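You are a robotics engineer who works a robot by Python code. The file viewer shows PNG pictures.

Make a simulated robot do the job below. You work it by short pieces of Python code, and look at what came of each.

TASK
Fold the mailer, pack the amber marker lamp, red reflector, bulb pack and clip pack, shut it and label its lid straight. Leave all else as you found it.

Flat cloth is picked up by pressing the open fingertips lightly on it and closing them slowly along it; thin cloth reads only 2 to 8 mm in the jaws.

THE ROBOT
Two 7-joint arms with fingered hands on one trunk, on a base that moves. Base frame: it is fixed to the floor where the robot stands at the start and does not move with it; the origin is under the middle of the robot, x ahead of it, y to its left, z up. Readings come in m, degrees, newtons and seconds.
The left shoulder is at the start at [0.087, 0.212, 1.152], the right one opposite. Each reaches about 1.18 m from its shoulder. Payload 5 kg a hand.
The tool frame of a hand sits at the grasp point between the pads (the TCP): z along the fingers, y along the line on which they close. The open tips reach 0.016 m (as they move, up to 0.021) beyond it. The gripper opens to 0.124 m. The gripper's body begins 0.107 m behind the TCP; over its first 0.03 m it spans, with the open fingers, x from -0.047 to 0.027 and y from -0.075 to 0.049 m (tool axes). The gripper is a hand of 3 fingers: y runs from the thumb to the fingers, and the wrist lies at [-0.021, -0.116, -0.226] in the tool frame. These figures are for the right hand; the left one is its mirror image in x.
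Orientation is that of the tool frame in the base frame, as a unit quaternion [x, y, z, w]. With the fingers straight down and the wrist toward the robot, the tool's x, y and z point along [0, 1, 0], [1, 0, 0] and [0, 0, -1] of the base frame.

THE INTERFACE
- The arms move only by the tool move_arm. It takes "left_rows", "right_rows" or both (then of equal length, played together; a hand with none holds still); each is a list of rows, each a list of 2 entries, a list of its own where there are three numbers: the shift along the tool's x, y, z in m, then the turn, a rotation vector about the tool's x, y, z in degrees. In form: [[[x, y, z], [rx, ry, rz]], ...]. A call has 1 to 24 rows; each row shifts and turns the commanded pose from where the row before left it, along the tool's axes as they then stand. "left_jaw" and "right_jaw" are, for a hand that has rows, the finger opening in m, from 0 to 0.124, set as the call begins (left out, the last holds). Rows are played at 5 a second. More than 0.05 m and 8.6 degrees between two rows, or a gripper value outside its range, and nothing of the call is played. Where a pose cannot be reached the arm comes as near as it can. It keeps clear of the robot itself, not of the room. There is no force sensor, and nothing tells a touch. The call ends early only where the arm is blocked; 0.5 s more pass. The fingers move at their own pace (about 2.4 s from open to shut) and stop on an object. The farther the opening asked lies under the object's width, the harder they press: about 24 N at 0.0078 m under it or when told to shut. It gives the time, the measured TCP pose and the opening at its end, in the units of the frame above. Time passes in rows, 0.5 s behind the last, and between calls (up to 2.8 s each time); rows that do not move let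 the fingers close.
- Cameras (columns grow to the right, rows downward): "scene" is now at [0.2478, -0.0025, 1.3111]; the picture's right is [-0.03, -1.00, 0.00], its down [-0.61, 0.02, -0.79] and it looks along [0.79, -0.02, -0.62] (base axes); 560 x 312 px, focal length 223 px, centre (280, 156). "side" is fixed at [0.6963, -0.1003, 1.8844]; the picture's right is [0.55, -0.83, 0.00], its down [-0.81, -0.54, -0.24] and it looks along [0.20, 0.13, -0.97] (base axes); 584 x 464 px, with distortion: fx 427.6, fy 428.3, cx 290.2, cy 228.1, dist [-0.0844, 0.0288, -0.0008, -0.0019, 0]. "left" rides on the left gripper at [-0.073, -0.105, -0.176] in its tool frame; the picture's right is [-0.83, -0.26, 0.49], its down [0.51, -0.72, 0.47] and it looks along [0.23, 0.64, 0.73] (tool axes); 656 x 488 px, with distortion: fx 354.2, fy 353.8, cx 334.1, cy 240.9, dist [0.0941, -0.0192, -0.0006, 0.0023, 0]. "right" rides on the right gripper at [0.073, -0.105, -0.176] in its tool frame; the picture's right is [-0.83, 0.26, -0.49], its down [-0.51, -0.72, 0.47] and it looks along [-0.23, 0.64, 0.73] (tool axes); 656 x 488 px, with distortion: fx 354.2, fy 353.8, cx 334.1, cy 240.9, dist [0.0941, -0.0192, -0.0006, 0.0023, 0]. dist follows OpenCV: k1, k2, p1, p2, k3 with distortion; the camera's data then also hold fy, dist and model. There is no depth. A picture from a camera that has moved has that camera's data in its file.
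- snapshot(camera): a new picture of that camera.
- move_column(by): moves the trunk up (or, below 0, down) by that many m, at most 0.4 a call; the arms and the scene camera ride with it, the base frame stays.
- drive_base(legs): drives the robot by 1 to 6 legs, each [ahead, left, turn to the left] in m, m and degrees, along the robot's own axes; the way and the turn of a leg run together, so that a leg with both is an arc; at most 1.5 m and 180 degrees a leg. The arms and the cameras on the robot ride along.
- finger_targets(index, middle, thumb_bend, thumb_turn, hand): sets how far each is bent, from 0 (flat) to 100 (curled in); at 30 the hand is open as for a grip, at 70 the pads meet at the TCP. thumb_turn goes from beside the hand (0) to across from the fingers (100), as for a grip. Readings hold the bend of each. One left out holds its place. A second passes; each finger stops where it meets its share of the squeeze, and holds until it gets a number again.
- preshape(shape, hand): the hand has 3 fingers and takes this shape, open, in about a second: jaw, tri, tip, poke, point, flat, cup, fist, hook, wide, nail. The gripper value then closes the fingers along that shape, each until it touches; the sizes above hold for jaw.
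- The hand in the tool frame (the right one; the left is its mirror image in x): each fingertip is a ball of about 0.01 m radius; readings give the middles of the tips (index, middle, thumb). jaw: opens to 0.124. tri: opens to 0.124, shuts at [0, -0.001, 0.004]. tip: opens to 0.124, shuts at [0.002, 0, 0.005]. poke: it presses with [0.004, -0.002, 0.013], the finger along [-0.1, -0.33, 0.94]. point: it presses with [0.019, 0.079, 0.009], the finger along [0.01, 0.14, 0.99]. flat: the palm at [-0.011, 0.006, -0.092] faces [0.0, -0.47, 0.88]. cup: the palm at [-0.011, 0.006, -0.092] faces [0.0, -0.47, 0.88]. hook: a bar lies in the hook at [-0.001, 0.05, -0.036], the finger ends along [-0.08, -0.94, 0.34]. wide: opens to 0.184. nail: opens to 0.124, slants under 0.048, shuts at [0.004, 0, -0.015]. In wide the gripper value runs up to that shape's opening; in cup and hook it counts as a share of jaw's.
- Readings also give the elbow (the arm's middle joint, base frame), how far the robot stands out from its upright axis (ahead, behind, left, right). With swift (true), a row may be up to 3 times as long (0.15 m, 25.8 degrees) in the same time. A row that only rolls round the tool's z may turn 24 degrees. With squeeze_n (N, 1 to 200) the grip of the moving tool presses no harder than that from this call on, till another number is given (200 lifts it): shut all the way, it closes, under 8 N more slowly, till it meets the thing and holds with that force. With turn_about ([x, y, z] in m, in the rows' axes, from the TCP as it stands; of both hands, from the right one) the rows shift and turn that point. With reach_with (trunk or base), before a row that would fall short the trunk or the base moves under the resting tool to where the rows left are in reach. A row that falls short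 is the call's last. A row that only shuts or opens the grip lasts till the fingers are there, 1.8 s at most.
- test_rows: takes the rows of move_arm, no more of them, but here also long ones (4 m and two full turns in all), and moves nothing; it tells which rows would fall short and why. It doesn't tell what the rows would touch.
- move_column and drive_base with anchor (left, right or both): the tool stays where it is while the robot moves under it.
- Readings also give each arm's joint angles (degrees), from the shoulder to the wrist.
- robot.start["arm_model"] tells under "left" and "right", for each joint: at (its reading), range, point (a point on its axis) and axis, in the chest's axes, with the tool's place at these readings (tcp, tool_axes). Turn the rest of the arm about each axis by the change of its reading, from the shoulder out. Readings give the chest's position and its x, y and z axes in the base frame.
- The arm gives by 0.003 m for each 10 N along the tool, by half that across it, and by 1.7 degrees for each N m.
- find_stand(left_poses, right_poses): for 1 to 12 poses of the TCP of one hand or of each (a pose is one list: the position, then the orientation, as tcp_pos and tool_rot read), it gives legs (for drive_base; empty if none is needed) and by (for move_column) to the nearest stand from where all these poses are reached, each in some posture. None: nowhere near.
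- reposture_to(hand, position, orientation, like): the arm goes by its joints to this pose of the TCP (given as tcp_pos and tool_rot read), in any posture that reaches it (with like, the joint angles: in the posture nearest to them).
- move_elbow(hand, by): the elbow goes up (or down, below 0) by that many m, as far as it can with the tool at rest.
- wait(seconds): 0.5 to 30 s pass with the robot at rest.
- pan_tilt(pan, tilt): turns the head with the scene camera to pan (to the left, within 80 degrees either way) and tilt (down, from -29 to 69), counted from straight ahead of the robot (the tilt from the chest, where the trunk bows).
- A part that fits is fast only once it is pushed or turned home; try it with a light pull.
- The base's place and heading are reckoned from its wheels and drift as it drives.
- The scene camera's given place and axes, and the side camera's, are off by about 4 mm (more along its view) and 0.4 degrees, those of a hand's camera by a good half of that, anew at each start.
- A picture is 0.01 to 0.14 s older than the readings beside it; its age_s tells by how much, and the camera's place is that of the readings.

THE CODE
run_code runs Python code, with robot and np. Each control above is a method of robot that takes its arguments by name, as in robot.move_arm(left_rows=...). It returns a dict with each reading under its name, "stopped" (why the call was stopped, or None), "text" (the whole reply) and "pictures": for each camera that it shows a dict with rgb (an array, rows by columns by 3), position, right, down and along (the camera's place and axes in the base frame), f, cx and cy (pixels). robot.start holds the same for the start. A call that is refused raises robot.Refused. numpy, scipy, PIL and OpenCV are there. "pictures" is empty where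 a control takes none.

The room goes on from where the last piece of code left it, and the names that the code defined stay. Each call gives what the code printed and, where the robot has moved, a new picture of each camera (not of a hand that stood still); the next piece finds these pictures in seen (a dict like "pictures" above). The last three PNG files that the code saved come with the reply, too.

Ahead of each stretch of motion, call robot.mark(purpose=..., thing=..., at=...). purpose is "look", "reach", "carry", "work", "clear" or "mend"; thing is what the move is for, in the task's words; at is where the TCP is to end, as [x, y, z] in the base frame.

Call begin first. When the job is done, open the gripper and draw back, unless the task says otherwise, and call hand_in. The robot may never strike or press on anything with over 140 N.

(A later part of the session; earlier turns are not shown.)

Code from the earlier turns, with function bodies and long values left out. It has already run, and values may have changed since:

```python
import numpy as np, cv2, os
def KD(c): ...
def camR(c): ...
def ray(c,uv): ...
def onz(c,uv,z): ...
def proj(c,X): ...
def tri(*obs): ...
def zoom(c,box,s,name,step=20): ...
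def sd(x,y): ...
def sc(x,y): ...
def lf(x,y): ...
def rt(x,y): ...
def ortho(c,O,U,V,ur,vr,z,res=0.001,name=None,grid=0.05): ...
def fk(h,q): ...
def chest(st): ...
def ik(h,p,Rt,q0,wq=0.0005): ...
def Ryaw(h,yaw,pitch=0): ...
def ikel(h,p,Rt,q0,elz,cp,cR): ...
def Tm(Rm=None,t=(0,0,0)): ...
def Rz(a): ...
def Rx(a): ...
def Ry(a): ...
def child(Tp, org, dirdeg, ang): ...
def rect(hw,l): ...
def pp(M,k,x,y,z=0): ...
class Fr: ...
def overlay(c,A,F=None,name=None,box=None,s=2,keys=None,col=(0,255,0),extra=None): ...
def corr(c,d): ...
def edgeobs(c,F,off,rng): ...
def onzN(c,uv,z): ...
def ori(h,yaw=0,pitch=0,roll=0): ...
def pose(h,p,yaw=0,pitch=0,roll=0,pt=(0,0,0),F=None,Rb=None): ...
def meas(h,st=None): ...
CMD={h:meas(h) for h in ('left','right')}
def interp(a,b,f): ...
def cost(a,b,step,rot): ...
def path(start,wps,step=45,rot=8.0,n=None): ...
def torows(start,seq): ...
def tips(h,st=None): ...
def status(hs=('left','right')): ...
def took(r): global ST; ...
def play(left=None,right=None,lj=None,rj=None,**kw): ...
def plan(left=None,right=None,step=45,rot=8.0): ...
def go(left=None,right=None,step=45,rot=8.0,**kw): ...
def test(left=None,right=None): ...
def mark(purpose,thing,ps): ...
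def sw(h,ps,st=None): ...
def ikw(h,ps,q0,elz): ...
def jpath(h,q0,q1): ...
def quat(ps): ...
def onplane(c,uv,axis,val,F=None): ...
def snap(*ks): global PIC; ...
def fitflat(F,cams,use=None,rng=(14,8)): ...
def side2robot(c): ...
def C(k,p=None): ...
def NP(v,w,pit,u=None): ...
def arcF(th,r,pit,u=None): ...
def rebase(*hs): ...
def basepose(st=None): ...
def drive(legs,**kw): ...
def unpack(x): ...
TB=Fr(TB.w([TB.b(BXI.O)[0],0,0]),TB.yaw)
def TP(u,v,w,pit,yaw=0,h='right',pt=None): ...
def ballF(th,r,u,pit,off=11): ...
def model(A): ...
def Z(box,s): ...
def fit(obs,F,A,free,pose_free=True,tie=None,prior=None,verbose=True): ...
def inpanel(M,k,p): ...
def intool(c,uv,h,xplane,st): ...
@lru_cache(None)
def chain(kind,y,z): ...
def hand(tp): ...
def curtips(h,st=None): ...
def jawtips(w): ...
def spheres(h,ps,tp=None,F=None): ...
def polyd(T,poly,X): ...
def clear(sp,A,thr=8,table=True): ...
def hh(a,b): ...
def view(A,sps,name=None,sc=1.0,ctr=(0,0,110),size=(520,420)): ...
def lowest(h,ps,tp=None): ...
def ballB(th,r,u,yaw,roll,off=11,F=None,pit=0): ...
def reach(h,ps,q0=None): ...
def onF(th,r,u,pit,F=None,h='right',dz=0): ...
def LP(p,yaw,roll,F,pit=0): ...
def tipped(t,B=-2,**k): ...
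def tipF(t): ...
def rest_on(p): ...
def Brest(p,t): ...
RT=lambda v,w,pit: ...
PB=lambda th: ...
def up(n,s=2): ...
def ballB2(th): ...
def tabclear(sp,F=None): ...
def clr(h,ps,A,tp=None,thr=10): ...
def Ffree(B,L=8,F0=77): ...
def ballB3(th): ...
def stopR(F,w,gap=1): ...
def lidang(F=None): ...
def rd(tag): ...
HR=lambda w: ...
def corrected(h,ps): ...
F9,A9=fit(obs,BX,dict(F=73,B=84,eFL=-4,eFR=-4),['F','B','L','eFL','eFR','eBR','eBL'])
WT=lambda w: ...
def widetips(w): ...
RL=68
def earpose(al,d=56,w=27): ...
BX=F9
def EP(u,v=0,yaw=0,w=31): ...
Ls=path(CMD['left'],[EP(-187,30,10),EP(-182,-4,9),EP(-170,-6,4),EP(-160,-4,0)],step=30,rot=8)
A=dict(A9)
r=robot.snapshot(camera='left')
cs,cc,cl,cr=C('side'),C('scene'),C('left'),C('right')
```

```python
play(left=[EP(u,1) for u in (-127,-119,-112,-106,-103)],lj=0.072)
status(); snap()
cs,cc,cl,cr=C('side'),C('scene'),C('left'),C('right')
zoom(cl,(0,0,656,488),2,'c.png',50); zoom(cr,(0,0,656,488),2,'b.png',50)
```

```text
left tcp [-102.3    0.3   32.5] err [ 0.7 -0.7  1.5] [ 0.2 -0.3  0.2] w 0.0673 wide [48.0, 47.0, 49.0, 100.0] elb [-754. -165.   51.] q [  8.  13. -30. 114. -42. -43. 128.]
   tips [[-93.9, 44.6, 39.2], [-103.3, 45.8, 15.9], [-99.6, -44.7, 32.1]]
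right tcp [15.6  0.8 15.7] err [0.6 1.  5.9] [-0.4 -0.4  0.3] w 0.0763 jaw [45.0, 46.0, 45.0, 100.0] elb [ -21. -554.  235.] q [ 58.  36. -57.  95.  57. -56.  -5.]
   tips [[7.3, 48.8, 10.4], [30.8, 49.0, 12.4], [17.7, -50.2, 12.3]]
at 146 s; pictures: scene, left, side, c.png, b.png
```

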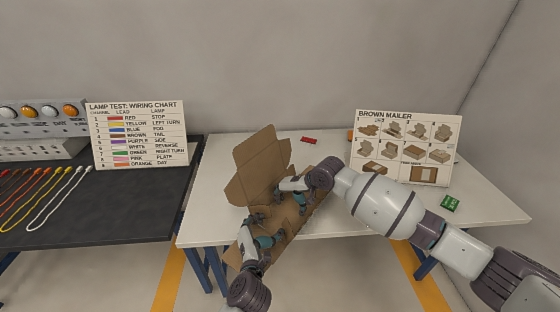

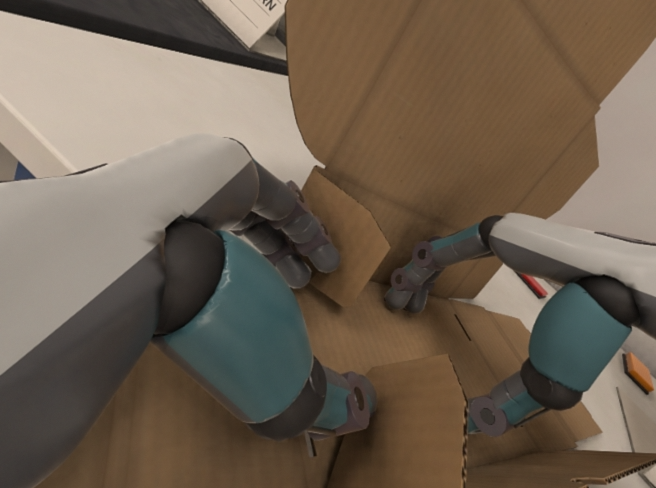

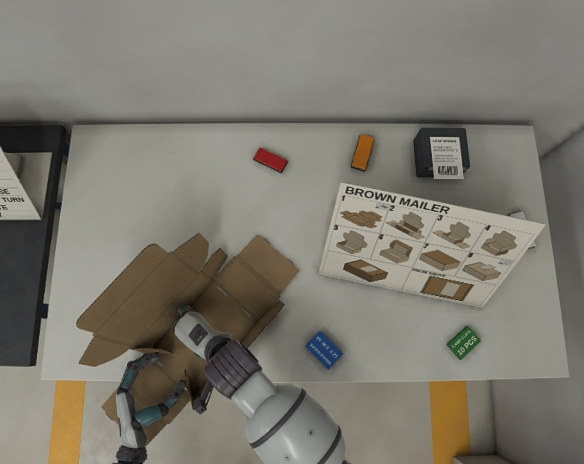

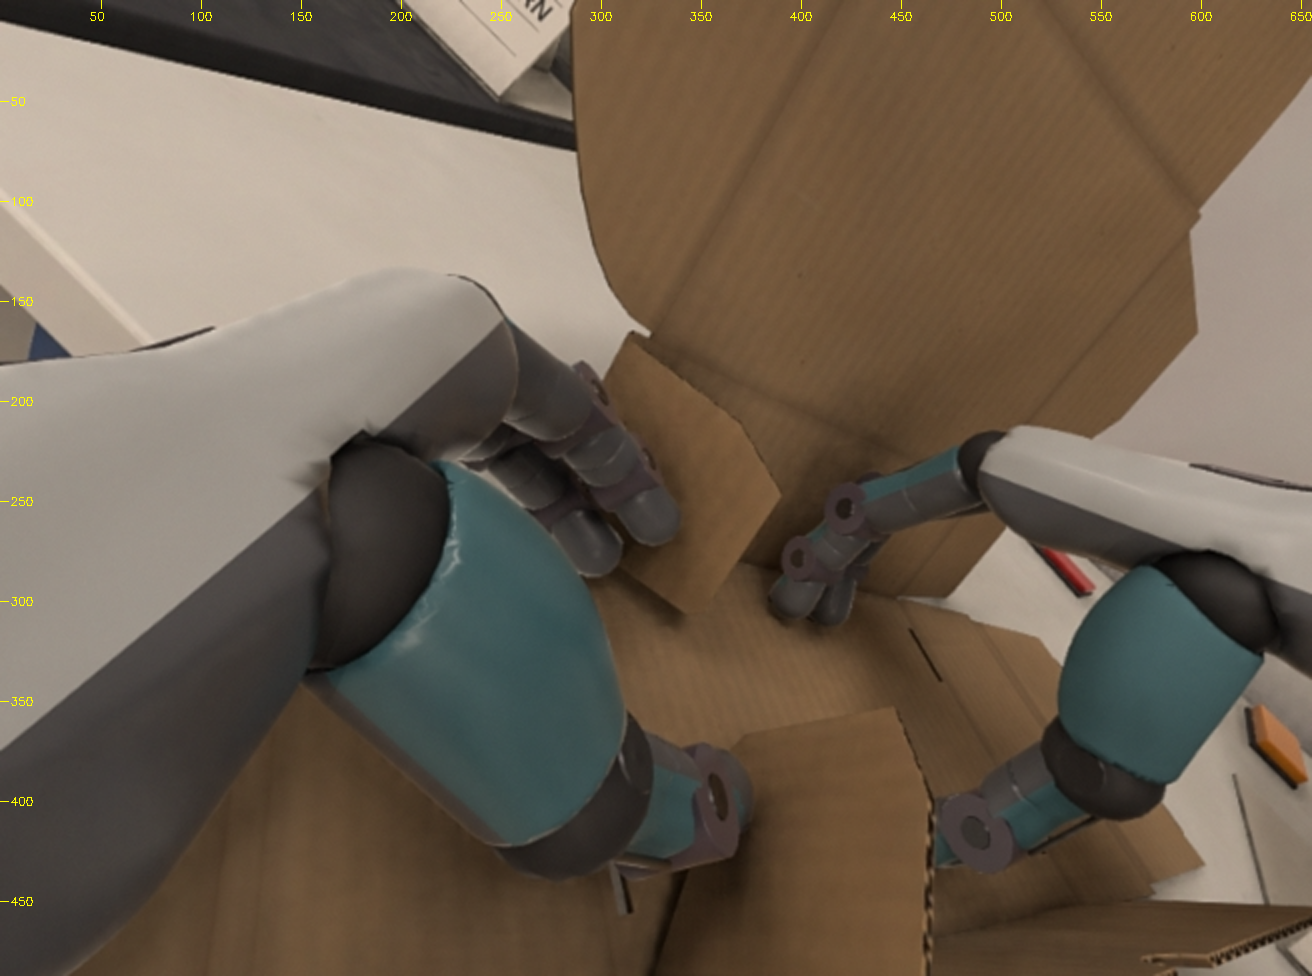

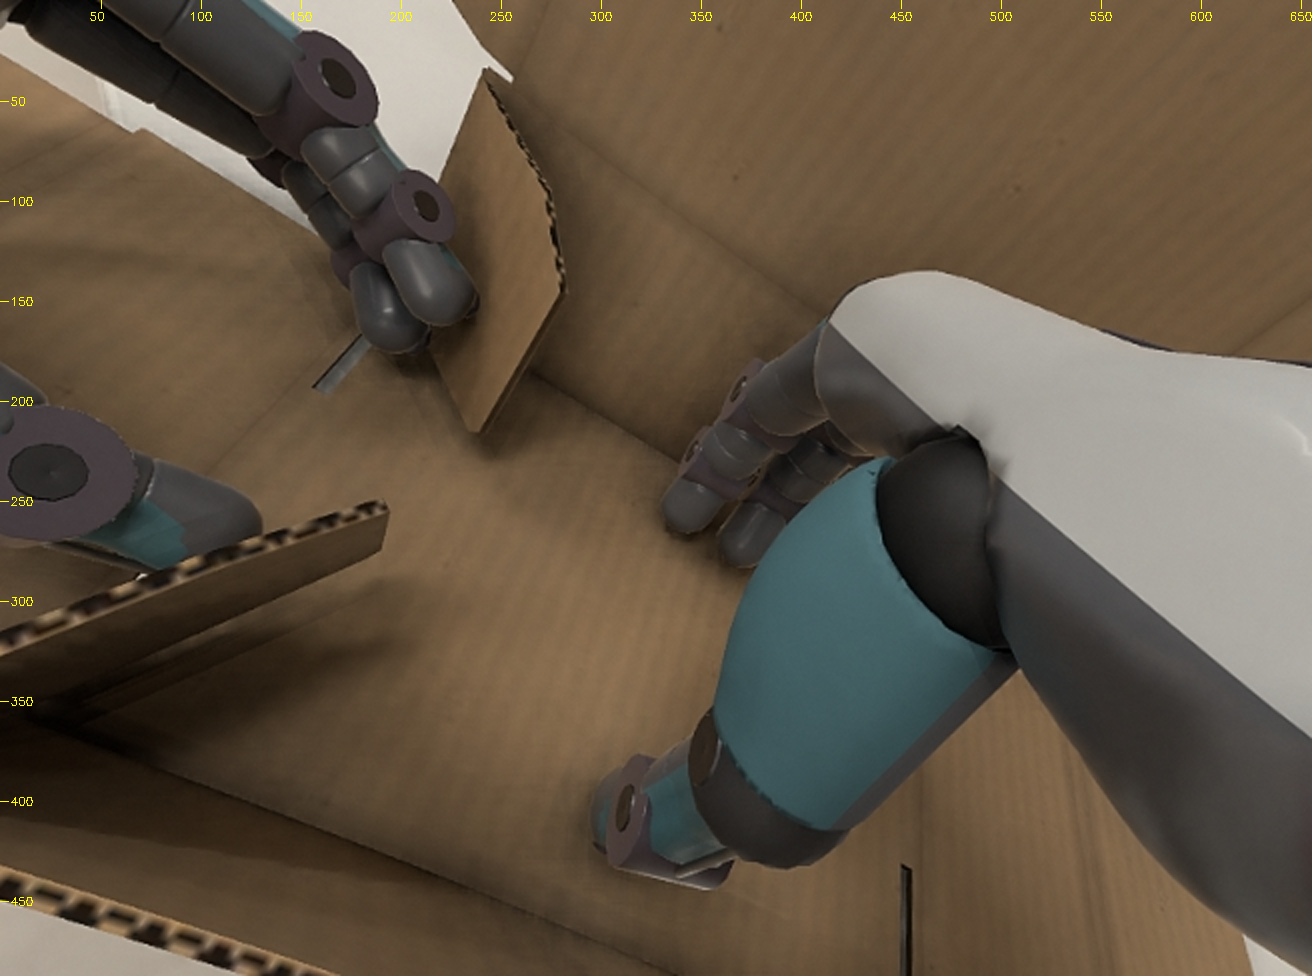

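```python
cs,cc,cl,cr=C('side'),C('scene'),C('left'),C('right')
zr=Z((0,0,656,488),2)
obs=[(cs,(299,270),'iR',(70.5,73.7)),(cs,(256,235),'iR',(-70.5,73.7)),(cs,(102,409),'iL',(70.5,73.7)),(cs,(284,303),'eFR',(59,72)),
(cr,zr(316,387),'base',(-114.2,25)),(cr,zr(905,866),'base',(114.2,-25)),(cr,zr(138,130),'oL',(77,76.5)),(cr,zr(484,70),'B',(-117.5,76.5)),(cr,zr(565,291),'eBL',(59,72)),(cr,zr(386,507),'eFL',(-59,72)),
(cl,zr(781,494),'eBL',(59,72)),(cl,zr(896,708),'eFL',(-59,72)),(cl,zr(632,333),'B',(-117.5,76.5)),(cl,zr(926,656),'base',(114,41)),(cl,zr(1204,862),'iR',(70.5,73.7)),(cl,zr(1198,214),'L',(110.3,148.8))]
F10,A10=fit(obs,BX,dict(A9,F=65,B=74,eFL=120,eBL=130),['F','B','L','eFL','eBL'])
BX=F10; print(TB.b(BX.O).round(),BX.yaw-TB.yaw)
PIN=(0,0,4)
def LS(p,pit,yaw=90,roll=0): return pose('left',p,yaw,pit,roll,pt=PIN)
g=LS((-217,4,-1),70); c0=CMD['left']
def mid(f,p): return (BX.w(np.array(p,float)),interp(c0,g,f)[1])
Ls=path(c0,[mid(0.1,(-165,2,40)),mid(0.35,(-265,3,55)),mid(0.6,(-315,4,35)),mid(0.85,(-315,4,8)),mid(1,(-275,4,2)),g],step=36,rot=8.2)
A=dict(A10,F=74,B=80,eFL=90,eBL=95)
for i,p in enumerate(Ls): print(i,BX.b(p[0]).round(),clr('left',p,A,jawtips(max(0.045,0.067-0.008*i)),9))
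test(Ls)
```

```text
dpose [ 4.7 -1.7  1.4] {'F': 73.0, 'B': 75.8, 'L': 0.0, 'eFL': 126.5, 'eBL': 132.9} res [0.8 1.9 2.3 0.5 1.1 0.8 0.3 1.2 0.1 0.3 0.7 0.2 0.5 1.8 2.2 0.8]
[ 45. 105.   0.] 48.9698403664835
0 [-141.    3.   36.] ([(6, 'eBL', 'idx3')], (16, 'mid3'))
1 [-174.    2.   41.] ([], (24, 'mid3'))
2 [-207.    2.   46.] ([], (38, 'mid3'))
3 [-240.    3.   51.] ([], (60, 'mid3'))
4 [-269.    3.   53.] ([], (80, 'mid3'))
5 [-286.    3.   47.] ([], (88, 'mid3'))
6 [-303.    4.   40.] ([], (97, 'mid3'))
7 [-315.    4.   32.] ([], (103, 'mid3'))
8 [-315.    4.   23.] ([], (102, 'mid3'))
9 [-315.    4.   14.] ([], (101, 'mid3'))
10 [-306.    4.    7.] ([], (95, 'mid3'))
11 [-284.    4.    3.] ([], (80, 'mid3'))
12 [-254.    4.    1.] ([], (60, 'mid3'))
13 [-221.    4.    0.] ([], (38, 'mid3'))
every row is in reach
left fingertips at the last pose, as now bent (base frame): [[0.37, 0.092, 0.864], [0.373, 0.117, 0.865], [0.339, 0.105, 0.782]]
at 146 s; pictures: scene, side
```

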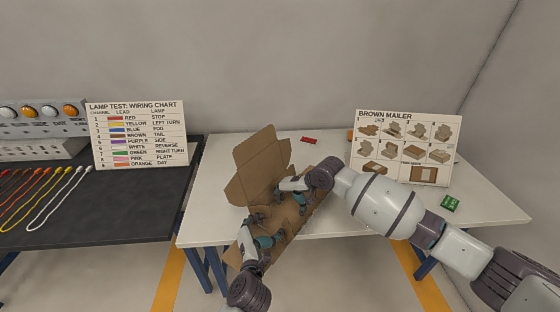

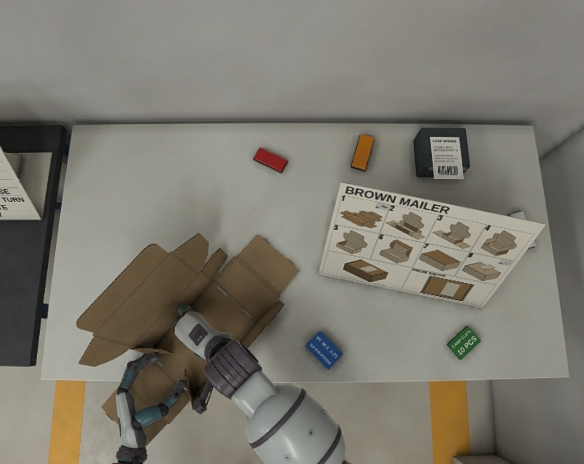

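```python
mark('reach','left side flap of the mailer',g)
play(left=Ls,lj=0.036)
status(); snap()
cs,cc,cl,cr=C('side'),C('scene'),C('left'),C('right')
overlay(cr,A,name='b.png',s=2);overlay(cl,A,name='c.png',s=2);overlay(cs,A,name='a.png',box=(0,160,360,464),s=3)
```

```text
left tcp [-219.7    2.3    4.2] err [ 1.  -1.7  3.8] [-0.   0.1 -0.1] w 0.0342 wide [58.0, 58.0, 59.0, 100.0] elb [-856.   98.  179.] q [  20.   48.  -56.  104. -130.  -43.  162.]
   tips [[-205.6, -7.1, 29.0], [-206.0, 19.2, 28.7], [-226.0, 2.2, -23.7]]
right tcp [11.   2.4 15.6] err [0.6 1.1 5.8] [-0.5 -0.3  0.2] w 0.0761 jaw [45.0, 46.0, 45.0, 100.0] elb [ -40. -553.  234.] q [ 58.  36. -57.  95.  57. -56.  -5.]
   tips [[3.9, 50.6, 10.3], [27.4, 50.2, 12.2], [11.7, -48.7, 12.3]]
at 150 s; pictures: scene, left, side, b.png, c.png, a.png
```

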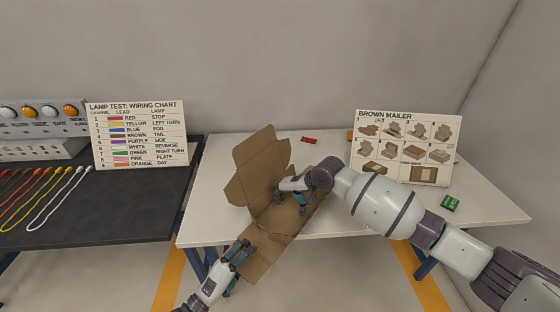

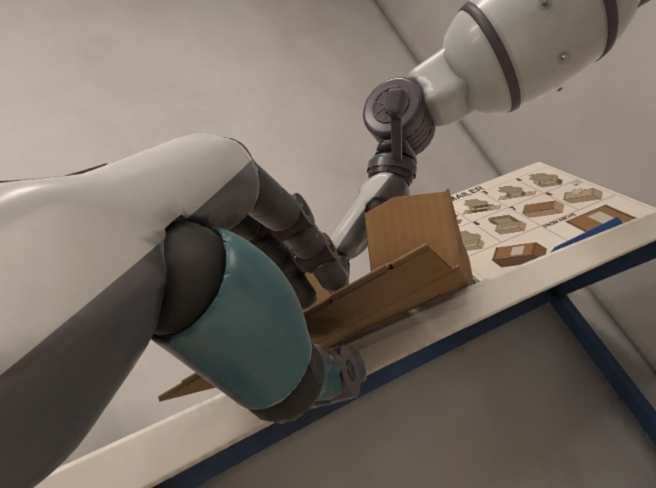

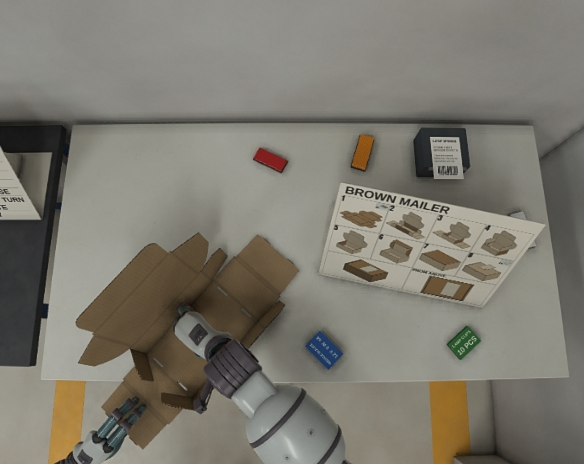

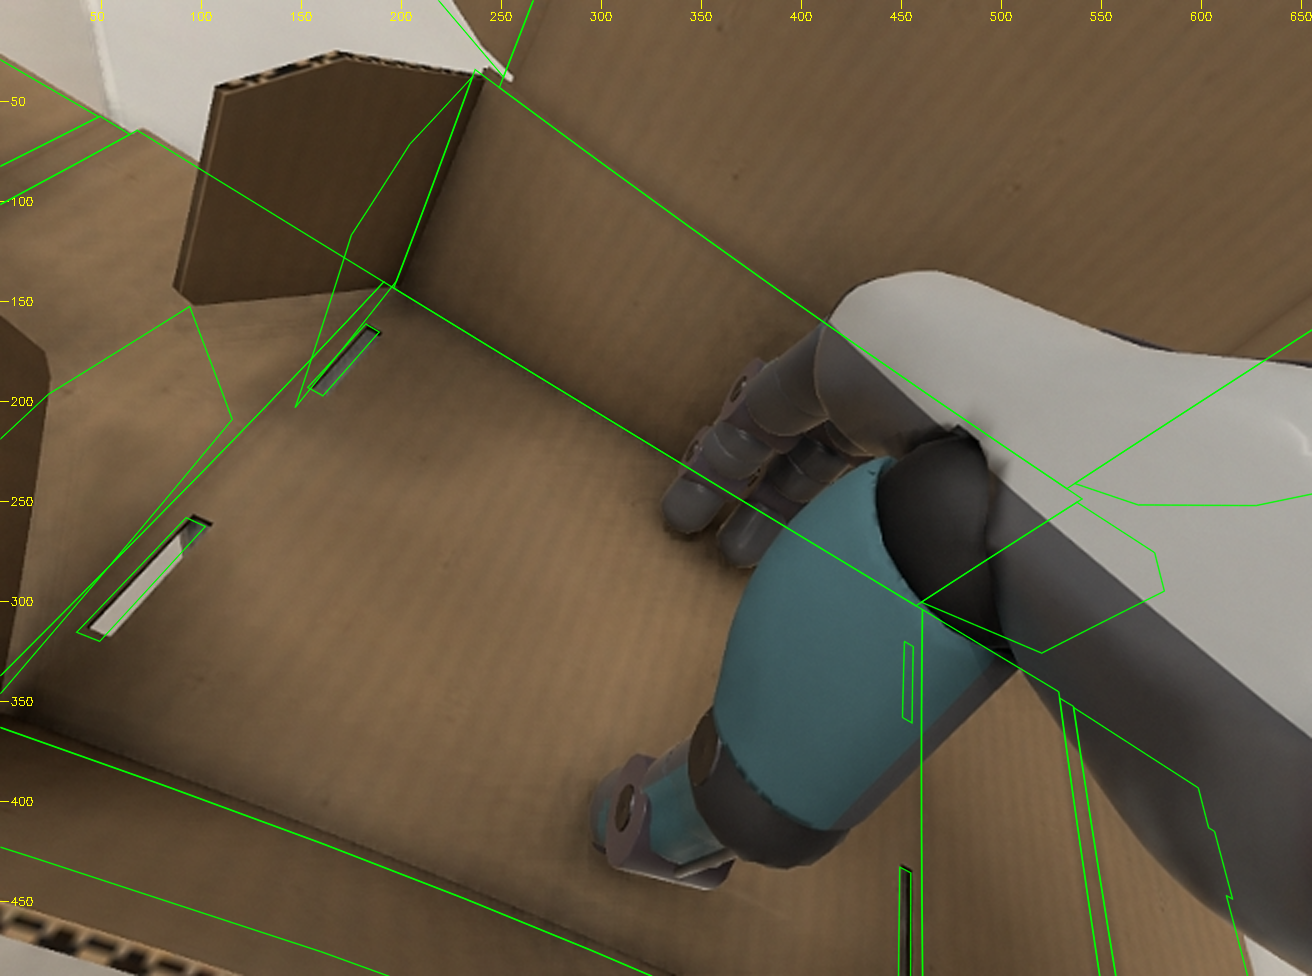

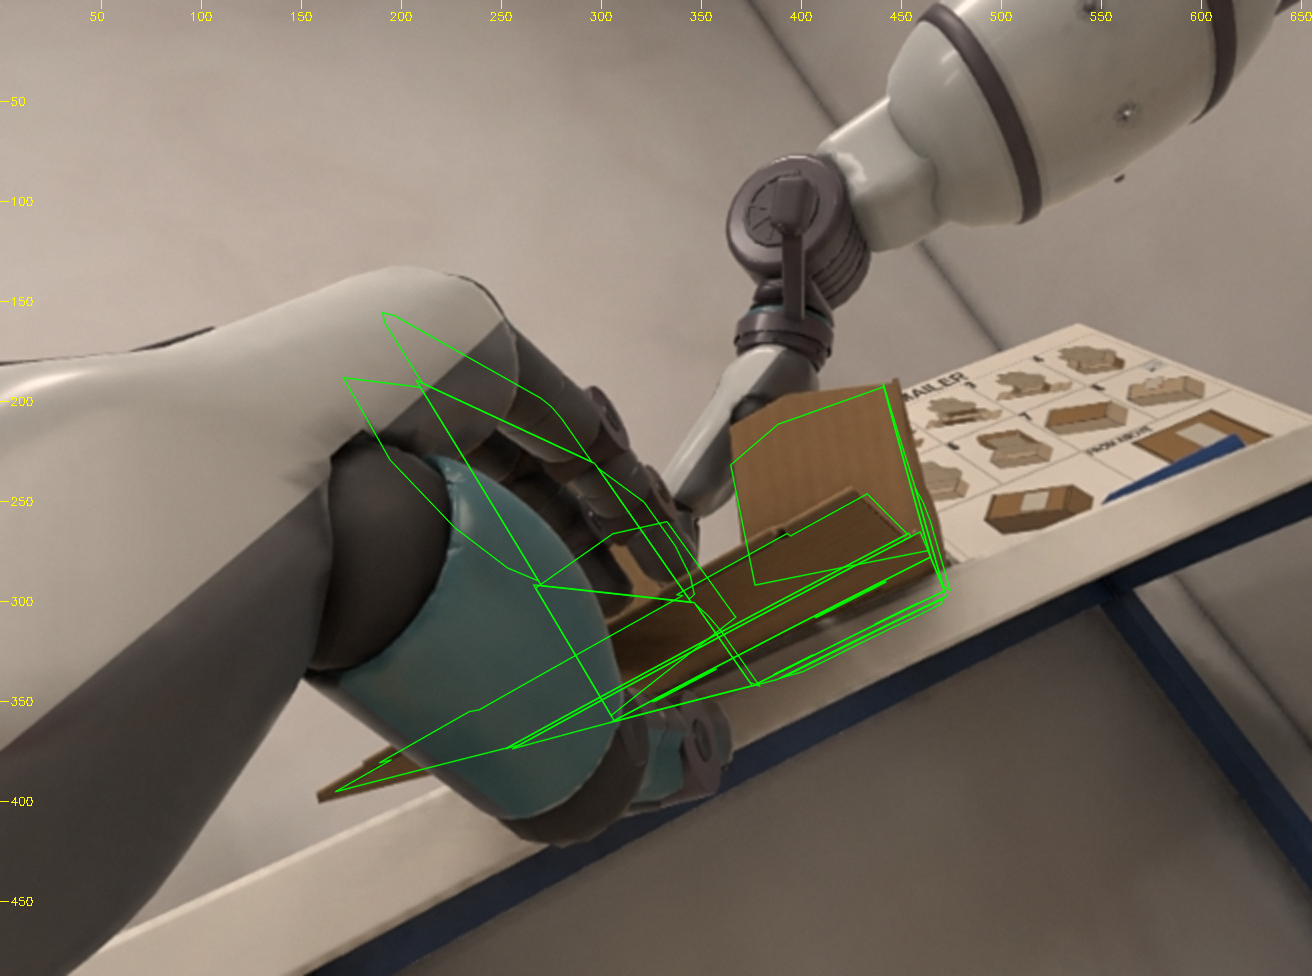

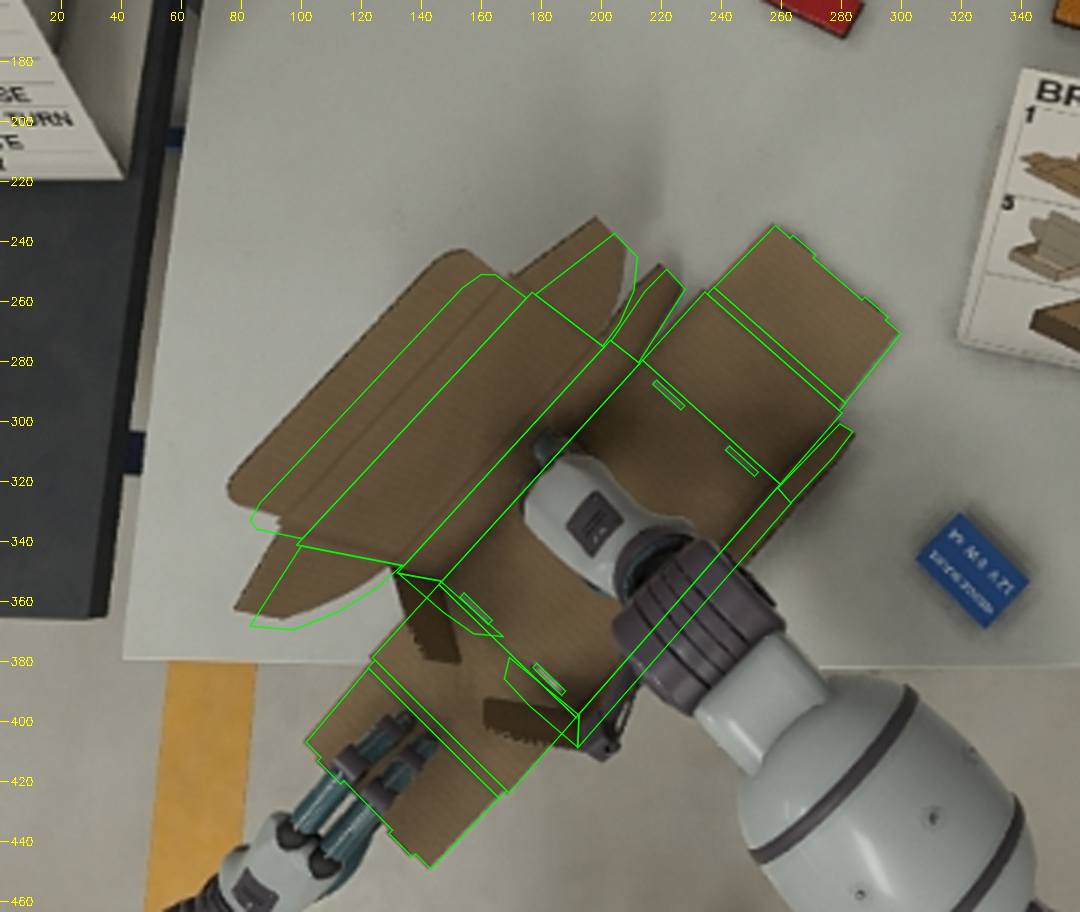

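```python
cs,cc,cl,cr=C('side'),C('scene'),C('left'),C('right')
zs=Z((0,160,360,464),3); zr=Z((0,0,656,488),2)
obs=[(cs,zs(430,868),'iL',(-70.5,73.7)),(cs,zs(305,742),'iL',(70.5,73.7)),(cs,zs(900,333),'iR',(70.5,73.7)),(cs,zs(775,226),'iR',(-70.5,73.7)),(cs,zs(855,434),'eFR',(59,72)),(cs,zs(234,608),'dL',(119,66.7)),(cs,zs(596,217),'dR',(-119,66.7)),
(cr,zr(346,359),'base',(-114.2,41)),(cr,zr(151,574),'base',(-114.2,-41)),(cr,zr(142,130),'oL',(77,76.5)),(cr,zr(486,68),'B',(-117.5,76.5)),(cr,zr(218,89),'eBL',(59,72)),(cs,zs(483,725),'eFL',(-59,72)),(cl,zr(852,488),'iL',(-70.5,73.7)),(cl,zr(318,797),'iL',(70.5,73.7)),(cl,zr(897,380),'F',(117.5,76)),(cl,zr(730,424),'eFL',(-59,72))]
F11,A11=fit(obs,BX,dict(A10,F=70,B=74,eFL=52,eBL=52),['F','B','L','eFL','eBL','oL'])
BX=F11; rebase('left'); status()
VP=0
def pinchL(phi,beta,pit,y=11.5,v=VP):
    A=dict(oL=phi,sL=beta/2,iL=beta/2); p=pp(model(A),'iL',0,y); p[1]=v
    return LS(p,pit),A
seq=[]
for b in np.linspace(0,100,14): seq.append(pinchL(0,b,66-b))
for phi,a,pit in ((12,100,-31),(25,100,-28),(38,102,-24),(51,106,-19),(64,110,-14),(76,113,-10),(88,115,-7),(98,117,-5)): seq.append(pinchL(phi,a-phi,pit))
spR=spheres('right',meas('right'))
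for ps,A in seq[::2]+seq[-1:]:
    AA=dict(A11); AA.update(A); e=max(52,np.interp(A['oL'],[0,20,45,90],[52,52,78,90])); AA.update(eFL=e,eBL=e)
    print(A['oL'],round(2*A['sL']),BX.b(ps[0]).round(),[c for c in clr('left',ps,AA,jawtips(0.002),5)[0] if c[2][-1]!='3' or c[1][0] not in 'is'],clr('left',ps,AA,jawtips(0.002),5)[1],hh(spheres('left',ps,jawtips(0.002)),spR))
test([s[0] for s in seq])
```

```text
dpose [ 0.   1.1 -0.2] {'F': 69.0, 'B': 75.8, 'L': -1.4, 'eFL': 62.5, 'eBL': 66.5, 'oL': 0.5} res [0.6 0.7 0.  0.4 0.6 0.8 0.6 1.  1.1 0.9 0.9 0.  0.7 1.1 3.4 0.3 1.2]
left tcp [-219.8    0.7    4.2] err [0. 0. 0.] [0. 0. 0.] w 0.0342 wide [58.0, 58.0, 59.0, 100.0] elb [-856.   94.  179.] q [  20.   48.  -56.  104. -130.  -43.  162.]
   tips [[-205.6, -8.8, 29.0], [-206.1, 17.5, 28.7], [-226.0, 0.5, -23.7]]
right tcp [11.   1.4 15.6] err [0.6 1.1 5.8] [-0.5 -0.3  0.2] w 0.0761 jaw [45.0, 46.0, 45.0, 100.0] elb [ -38. -554.  234.] q [ 58.  36. -57.  95.  57. -56.  -5.]
   tips [[3.8, 49.5, 10.3], [27.3, 49.2, 12.2], [11.8, -49.7, 12.3]]
0 0 [-221.    0.    1.] [(-2, 'iL', 'th1'), (1, 'iL', 'th2')] (35, 'mid3') (199, 'mid3', 'idx3')
0 15 [-220.    0.    6.] [(-2, 'iL', 'th1'), (1, 'iL', 'th2')] (34, 'mid3') (196, 'mid3', 'idx3')
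0 31 [-217.    0.   10.] [(-2, 'iL', 'th1'), (1, 'iL', 'th2')] (32, 'mid3') (184, 'idx1', 'cam')
0 46 [-214.    0.   14.] [(-2, 'iL', 'th1'), (1, 'iL', 'th2'), (4, 'oL', 'idx3'), (4, 'oL', 'mid3')] (30, 'mid3') (160, 'idx1', 'cam')
0 62 [-210.    0.   17.] [(-2, 'iL', 'th1'), (1, 'iL', 'th2'), (4, 'oL', 'idx3'), (4, 'oL', 'mid3')] (27, 'mid3') (135, 'palm', 'cam')
0 77 [-206.    0.   19.] [(-2, 'iL', 'th1'), (1, 'iL', 'th2'), (3, 'eBL', 'mid1'), (3, 'eBL', 'mid2'), (3, 'oL', 'idx3'), (3, 'oL', 'mid3')] (23, 'mid3') (118, 'palm', 'cam')
0 92 [-201.   -0.   20.] [(-2, 'eBL', 'mid2'), (-2, 'iL', 'th1'), (1, 'iL', 'th2'), (1, 'oL', 'idx3'), (1, 'oL', 'mid3'), (4, 'eBL', 'mid3'), (4, 'eFL', 'idx2')] (16, 'mid2') (96, 'palm', 'palm')
12 88 [-196.    0.   36.] [(1, 'eBL', 'mid2'), (1, 'iL', 'th1'), (2, 'oL', 'idx3'), (2, 'oL', 'mid3'), (3, 'eBL', 'mid3'), (4, 'iL', 'th2')] (27, 'mid2') (84, 'palm', 'palm')
38 64 [-180.    0.   69.] [(0, 'eBL', 'mid2'), (4, 'eBL', 'mid3')] (53, 'mid3') (78, 'palm', 'cam')
64 46 [-150.    0.   90.] [] (75, 'mid3') (65, 'palm', 'cam')
88 27 [-117.   -0.   98.] [] (84, 'idx3') (46, 'idx1', 'palm')
98 19 [-102.    0.   97.] [(2, 'iL', 'idx1'), (2, 'iL', 'mid1')] (83, 'idx3') (34, 'idx1', 'palm')
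every row is in reach
left fingertips at the last pose, as now bent (base frame): [[0.494, 0.076, 0.909], [0.497, 0.101, 0.909], [0.439, 0.092, 0.915]]
at 150 s; pictures: scene, side
```

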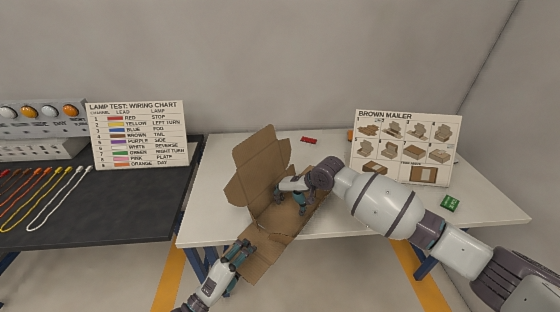

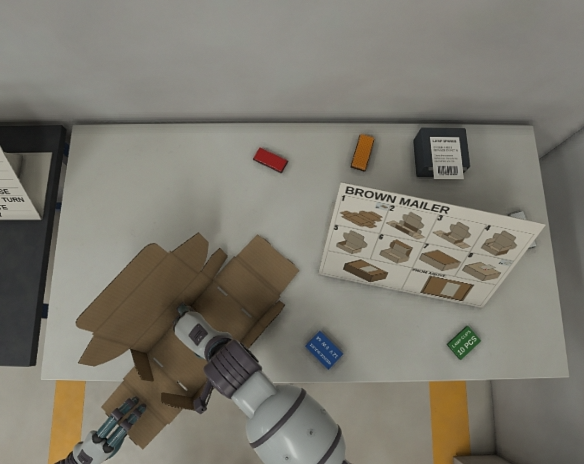

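```python
play(left=[seq[0][0]]*7,lj=0.0)
status(('left',))
mark('work','left inner wall of the mailer',seq[13][0])
play(left=[s[0] for s in seq[1:6]]); status(('left',))
play(left=[s[0] for s in seq[6:14]])
status(); snap()
cs,cc,cl,cr=C('side'),C('scene'),C('left'),C('right')
A=dict(A11); A.update(seq[13][1])
overlay(cr,A,name='b.png',s=2);overlay(cl,A,name='c.png',s=2,keys=['oL','sL','iL','eFL','base']);overlay(cc,A,name='a.png',box=(180,120,360,312),s=5,keys=['oL','sL','iL','eFL','base'])
```

```text
left tcp [-220.7    0.1    2.4] err [-0.   0.1  1.8] [ 0.3 -0.3  0.1] w 0.006 wide [70.0, 70.0, 68.0, 100.0] elb [-861.   96.  186.] q [  19.   49.  -55.  106. -127.  -38.  159.]
   tips [[-212.5, -8.5, 8.2], [-213.5, 15.0, 10.6], [-222.9, -1.4, -7.7]]
left tcp [-214.1   -0.6   11.8] err [ 1.9 -0.6 -0.5] [-0.1 -0.4 -0.2] w 0.0032 wide [70.0, 70.0, 69.0, 100.0] elb [-821. -153.   61.] q [   1.   15.   -8.  124. -138.   48.  150.]
   tips [[-204.8, -8.0, 11.3], [-204.5, 15.3, 11.8], [-222.2, -0.1, 5.6]]
left tcp [-197.9    1.4   19.3] err [ 0.5  1.4 -0.5] [ 0.5 -2.   0.2] w 0.0028 wide [71.0, 71.0, 68.0, 100.0] elb [-568.  -46.   81.] q [  34.    8.  -25.  106. -162.  115.  172.]
   tips [[-193.5, -6.6, 11.8], [-193.3, 17.0, 12.5], [-208.8, 1.9, 22.6]]
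right tcp [ 9.2 -0.  16. ] err [-1.1 -0.4  6.2] [-0.5 -0.1  0.5] w 0.0761 jaw [45.0, 45.0, 46.0, 100.0] elb [ -39. -551.  237.] q [ 58.  35. -57.  94.  57. -56.  -5.]
   tips [[1.8, 48.1, 10.7], [25.3, 47.8, 12.5], [9.8, -49.9, 13.3]]
at 156 s; pictures: scene, left, side, b.png, c.png, a.png
```

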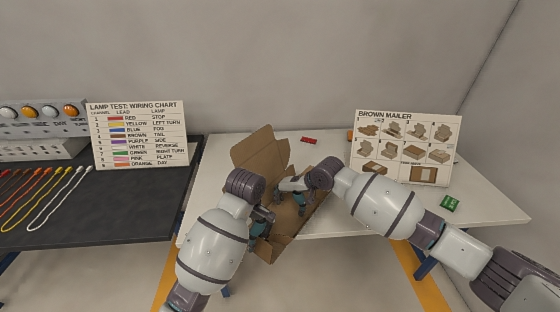

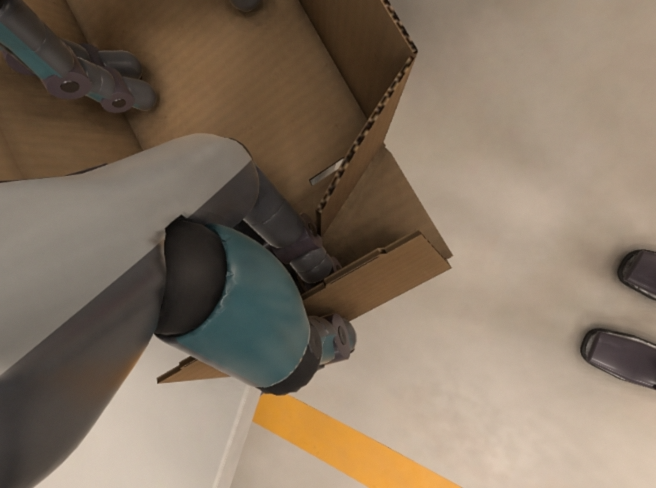

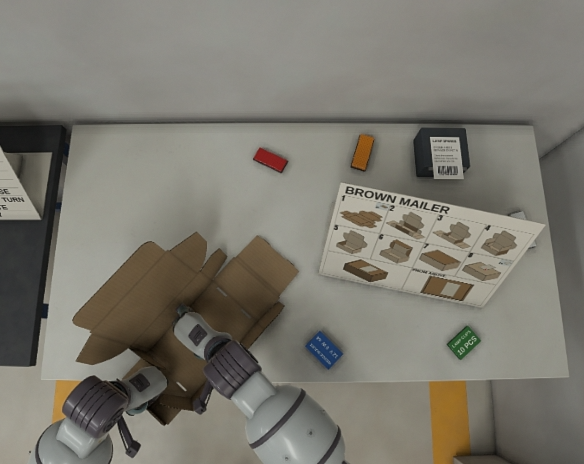

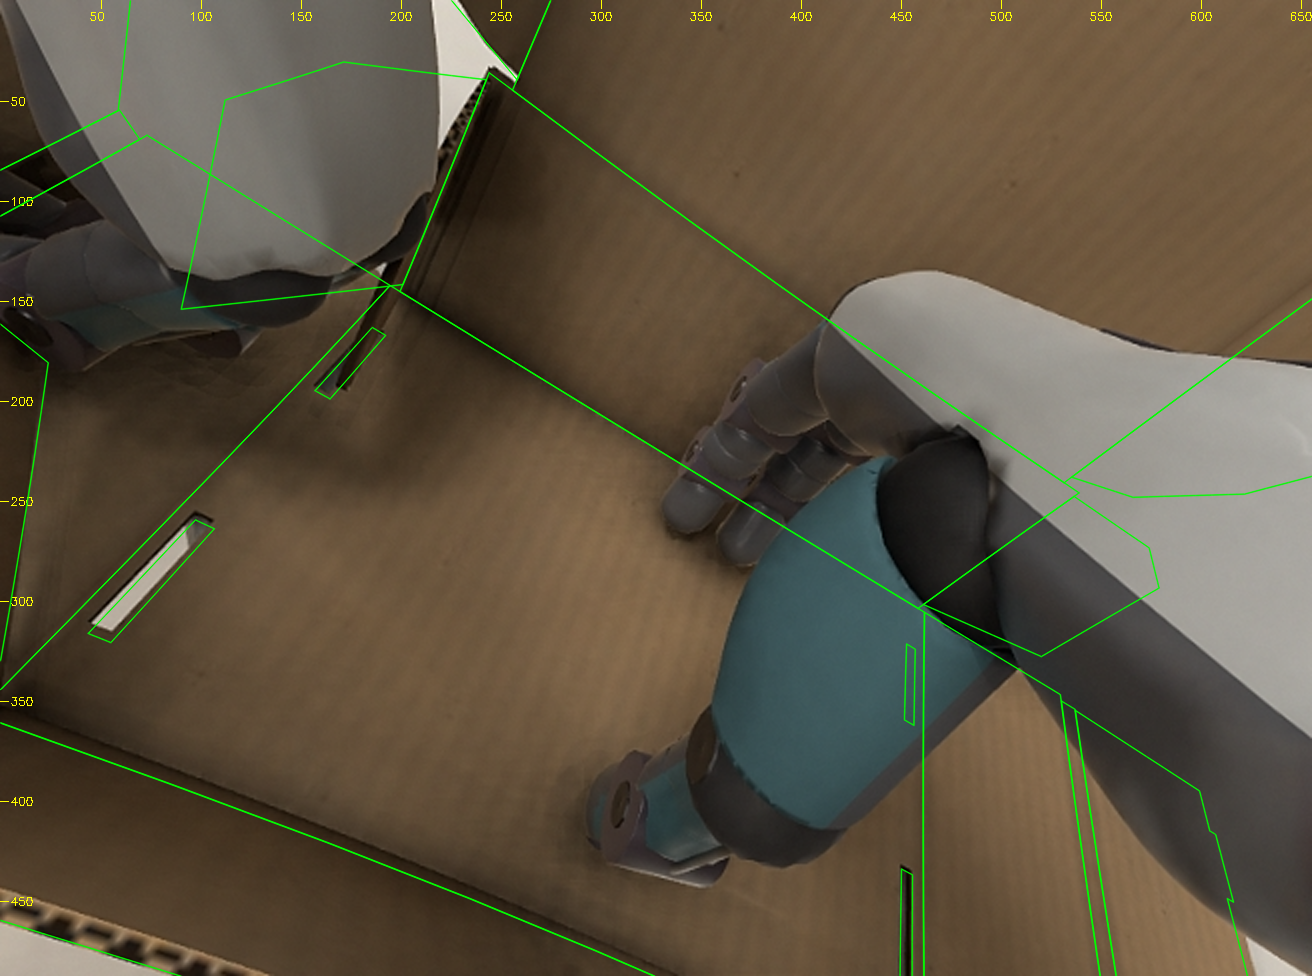

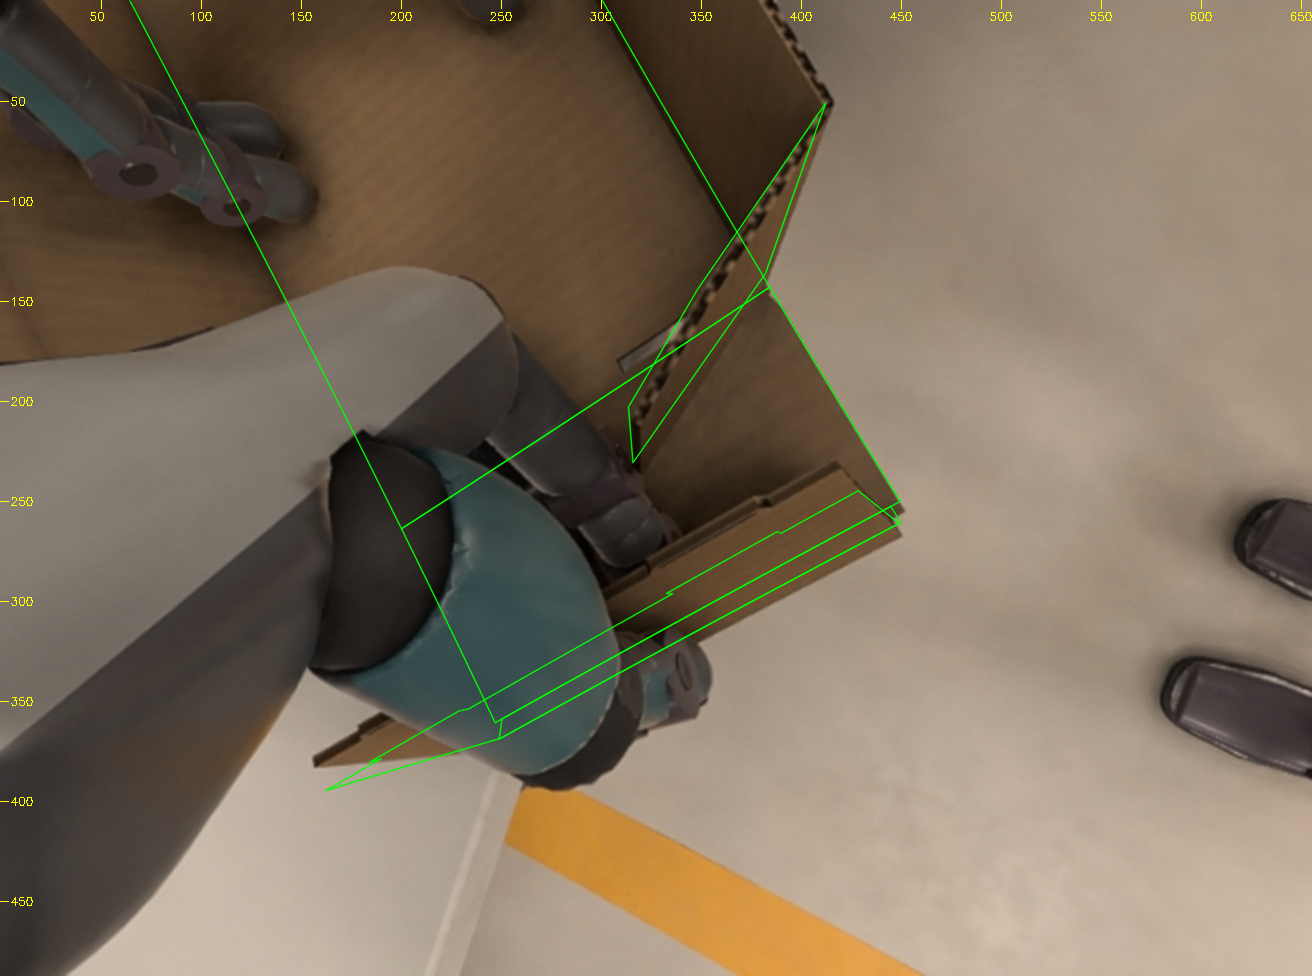

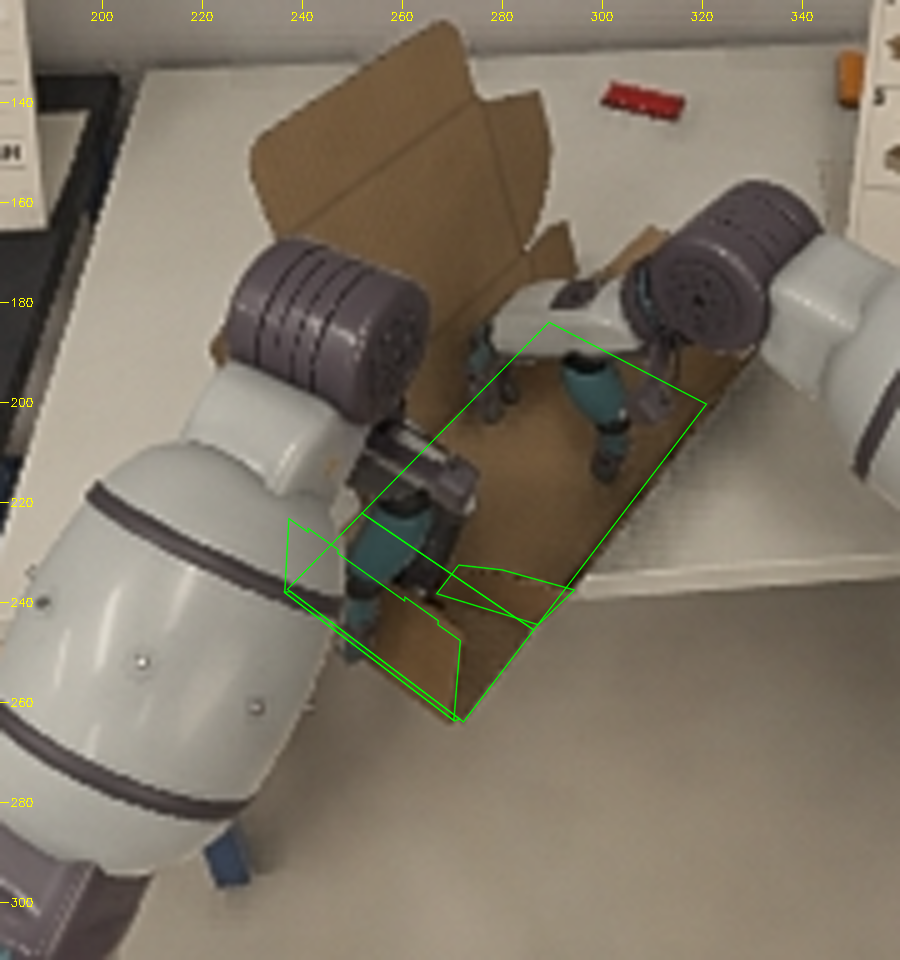

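```python
zoom(cl,(380,210,480,290),10,'d.png',10)
test([s[0] for s in seq[14:]])
mark('work','left side wall of the mailer',seq[-1][0])
play(left=[s[0] for s in seq[14:17]]); status(('left',))
play(left=[s[0] for s in seq[17:]])
status(); snap()
cs,cc,cl,cr=C('side'),C('scene'),C('left'),C('right')
A=dict(A11); A.update(seq[-1][1]); A.update(eFL=95,eBL=95)
overlay(cr,A,name='b.png',s=2);overlay(cl,A,name='c.png',s=2,keys=['oL','sL','iL','eFL','base','F'])
```

```text
every row is in reach
left fingertips at the last pose, as now bent (base frame): [[0.472, 0.079, 0.913], [0.475, 0.103, 0.914], [0.455, 0.089, 0.915]]
left tcp [-180.9    3.4   67.6] err [-0.9  3.4 -0.9] [ 0.4 -1.3  0.1] w 0.0028 wide [71.0, 71.0, 68.0, 100.0] elb [-568.  -44.   77.] q [  34.    8.  -22.  113. -160.  113.  173.]
   tips [[-175.7, -5.5, 61.7], [-175.4, 18.8, 60.4], [-190.4, 3.3, 68.9]]
left tcp [-106.3    2.1   96.5] err [-3.9  2.1 -0.1] [ 0.2 -0.9 -0.1] w 0.0034 wide [71.0, 70.0, 68.0, 100.0] elb [-560.  -51.   82.] q [  34.    6.  -20.  114. -159.   96.  172.]
   tips [[-99.8, -6.6, 92.1], [-97.9, 17.1, 91.8], [-115.1, 1.9, 95.4]]
right tcp [ 9.5  0.2 16. ] err [-0.8 -0.1  6.2] [-0.4 -0.1  0.5] w 0.076 jaw [45.0, 45.0, 46.0, 100.0] elb [ -39. -554.  233.] q [ 58.  36. -57.  94.  57. -56.  -5.]
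   tips [[2.1, 48.3, 10.8], [26.0, 47.8, 10.4], [10.1, -49.7, 13.2]]
at 158 s; pictures: scene, left, side, d.png, b.png, c.png
```

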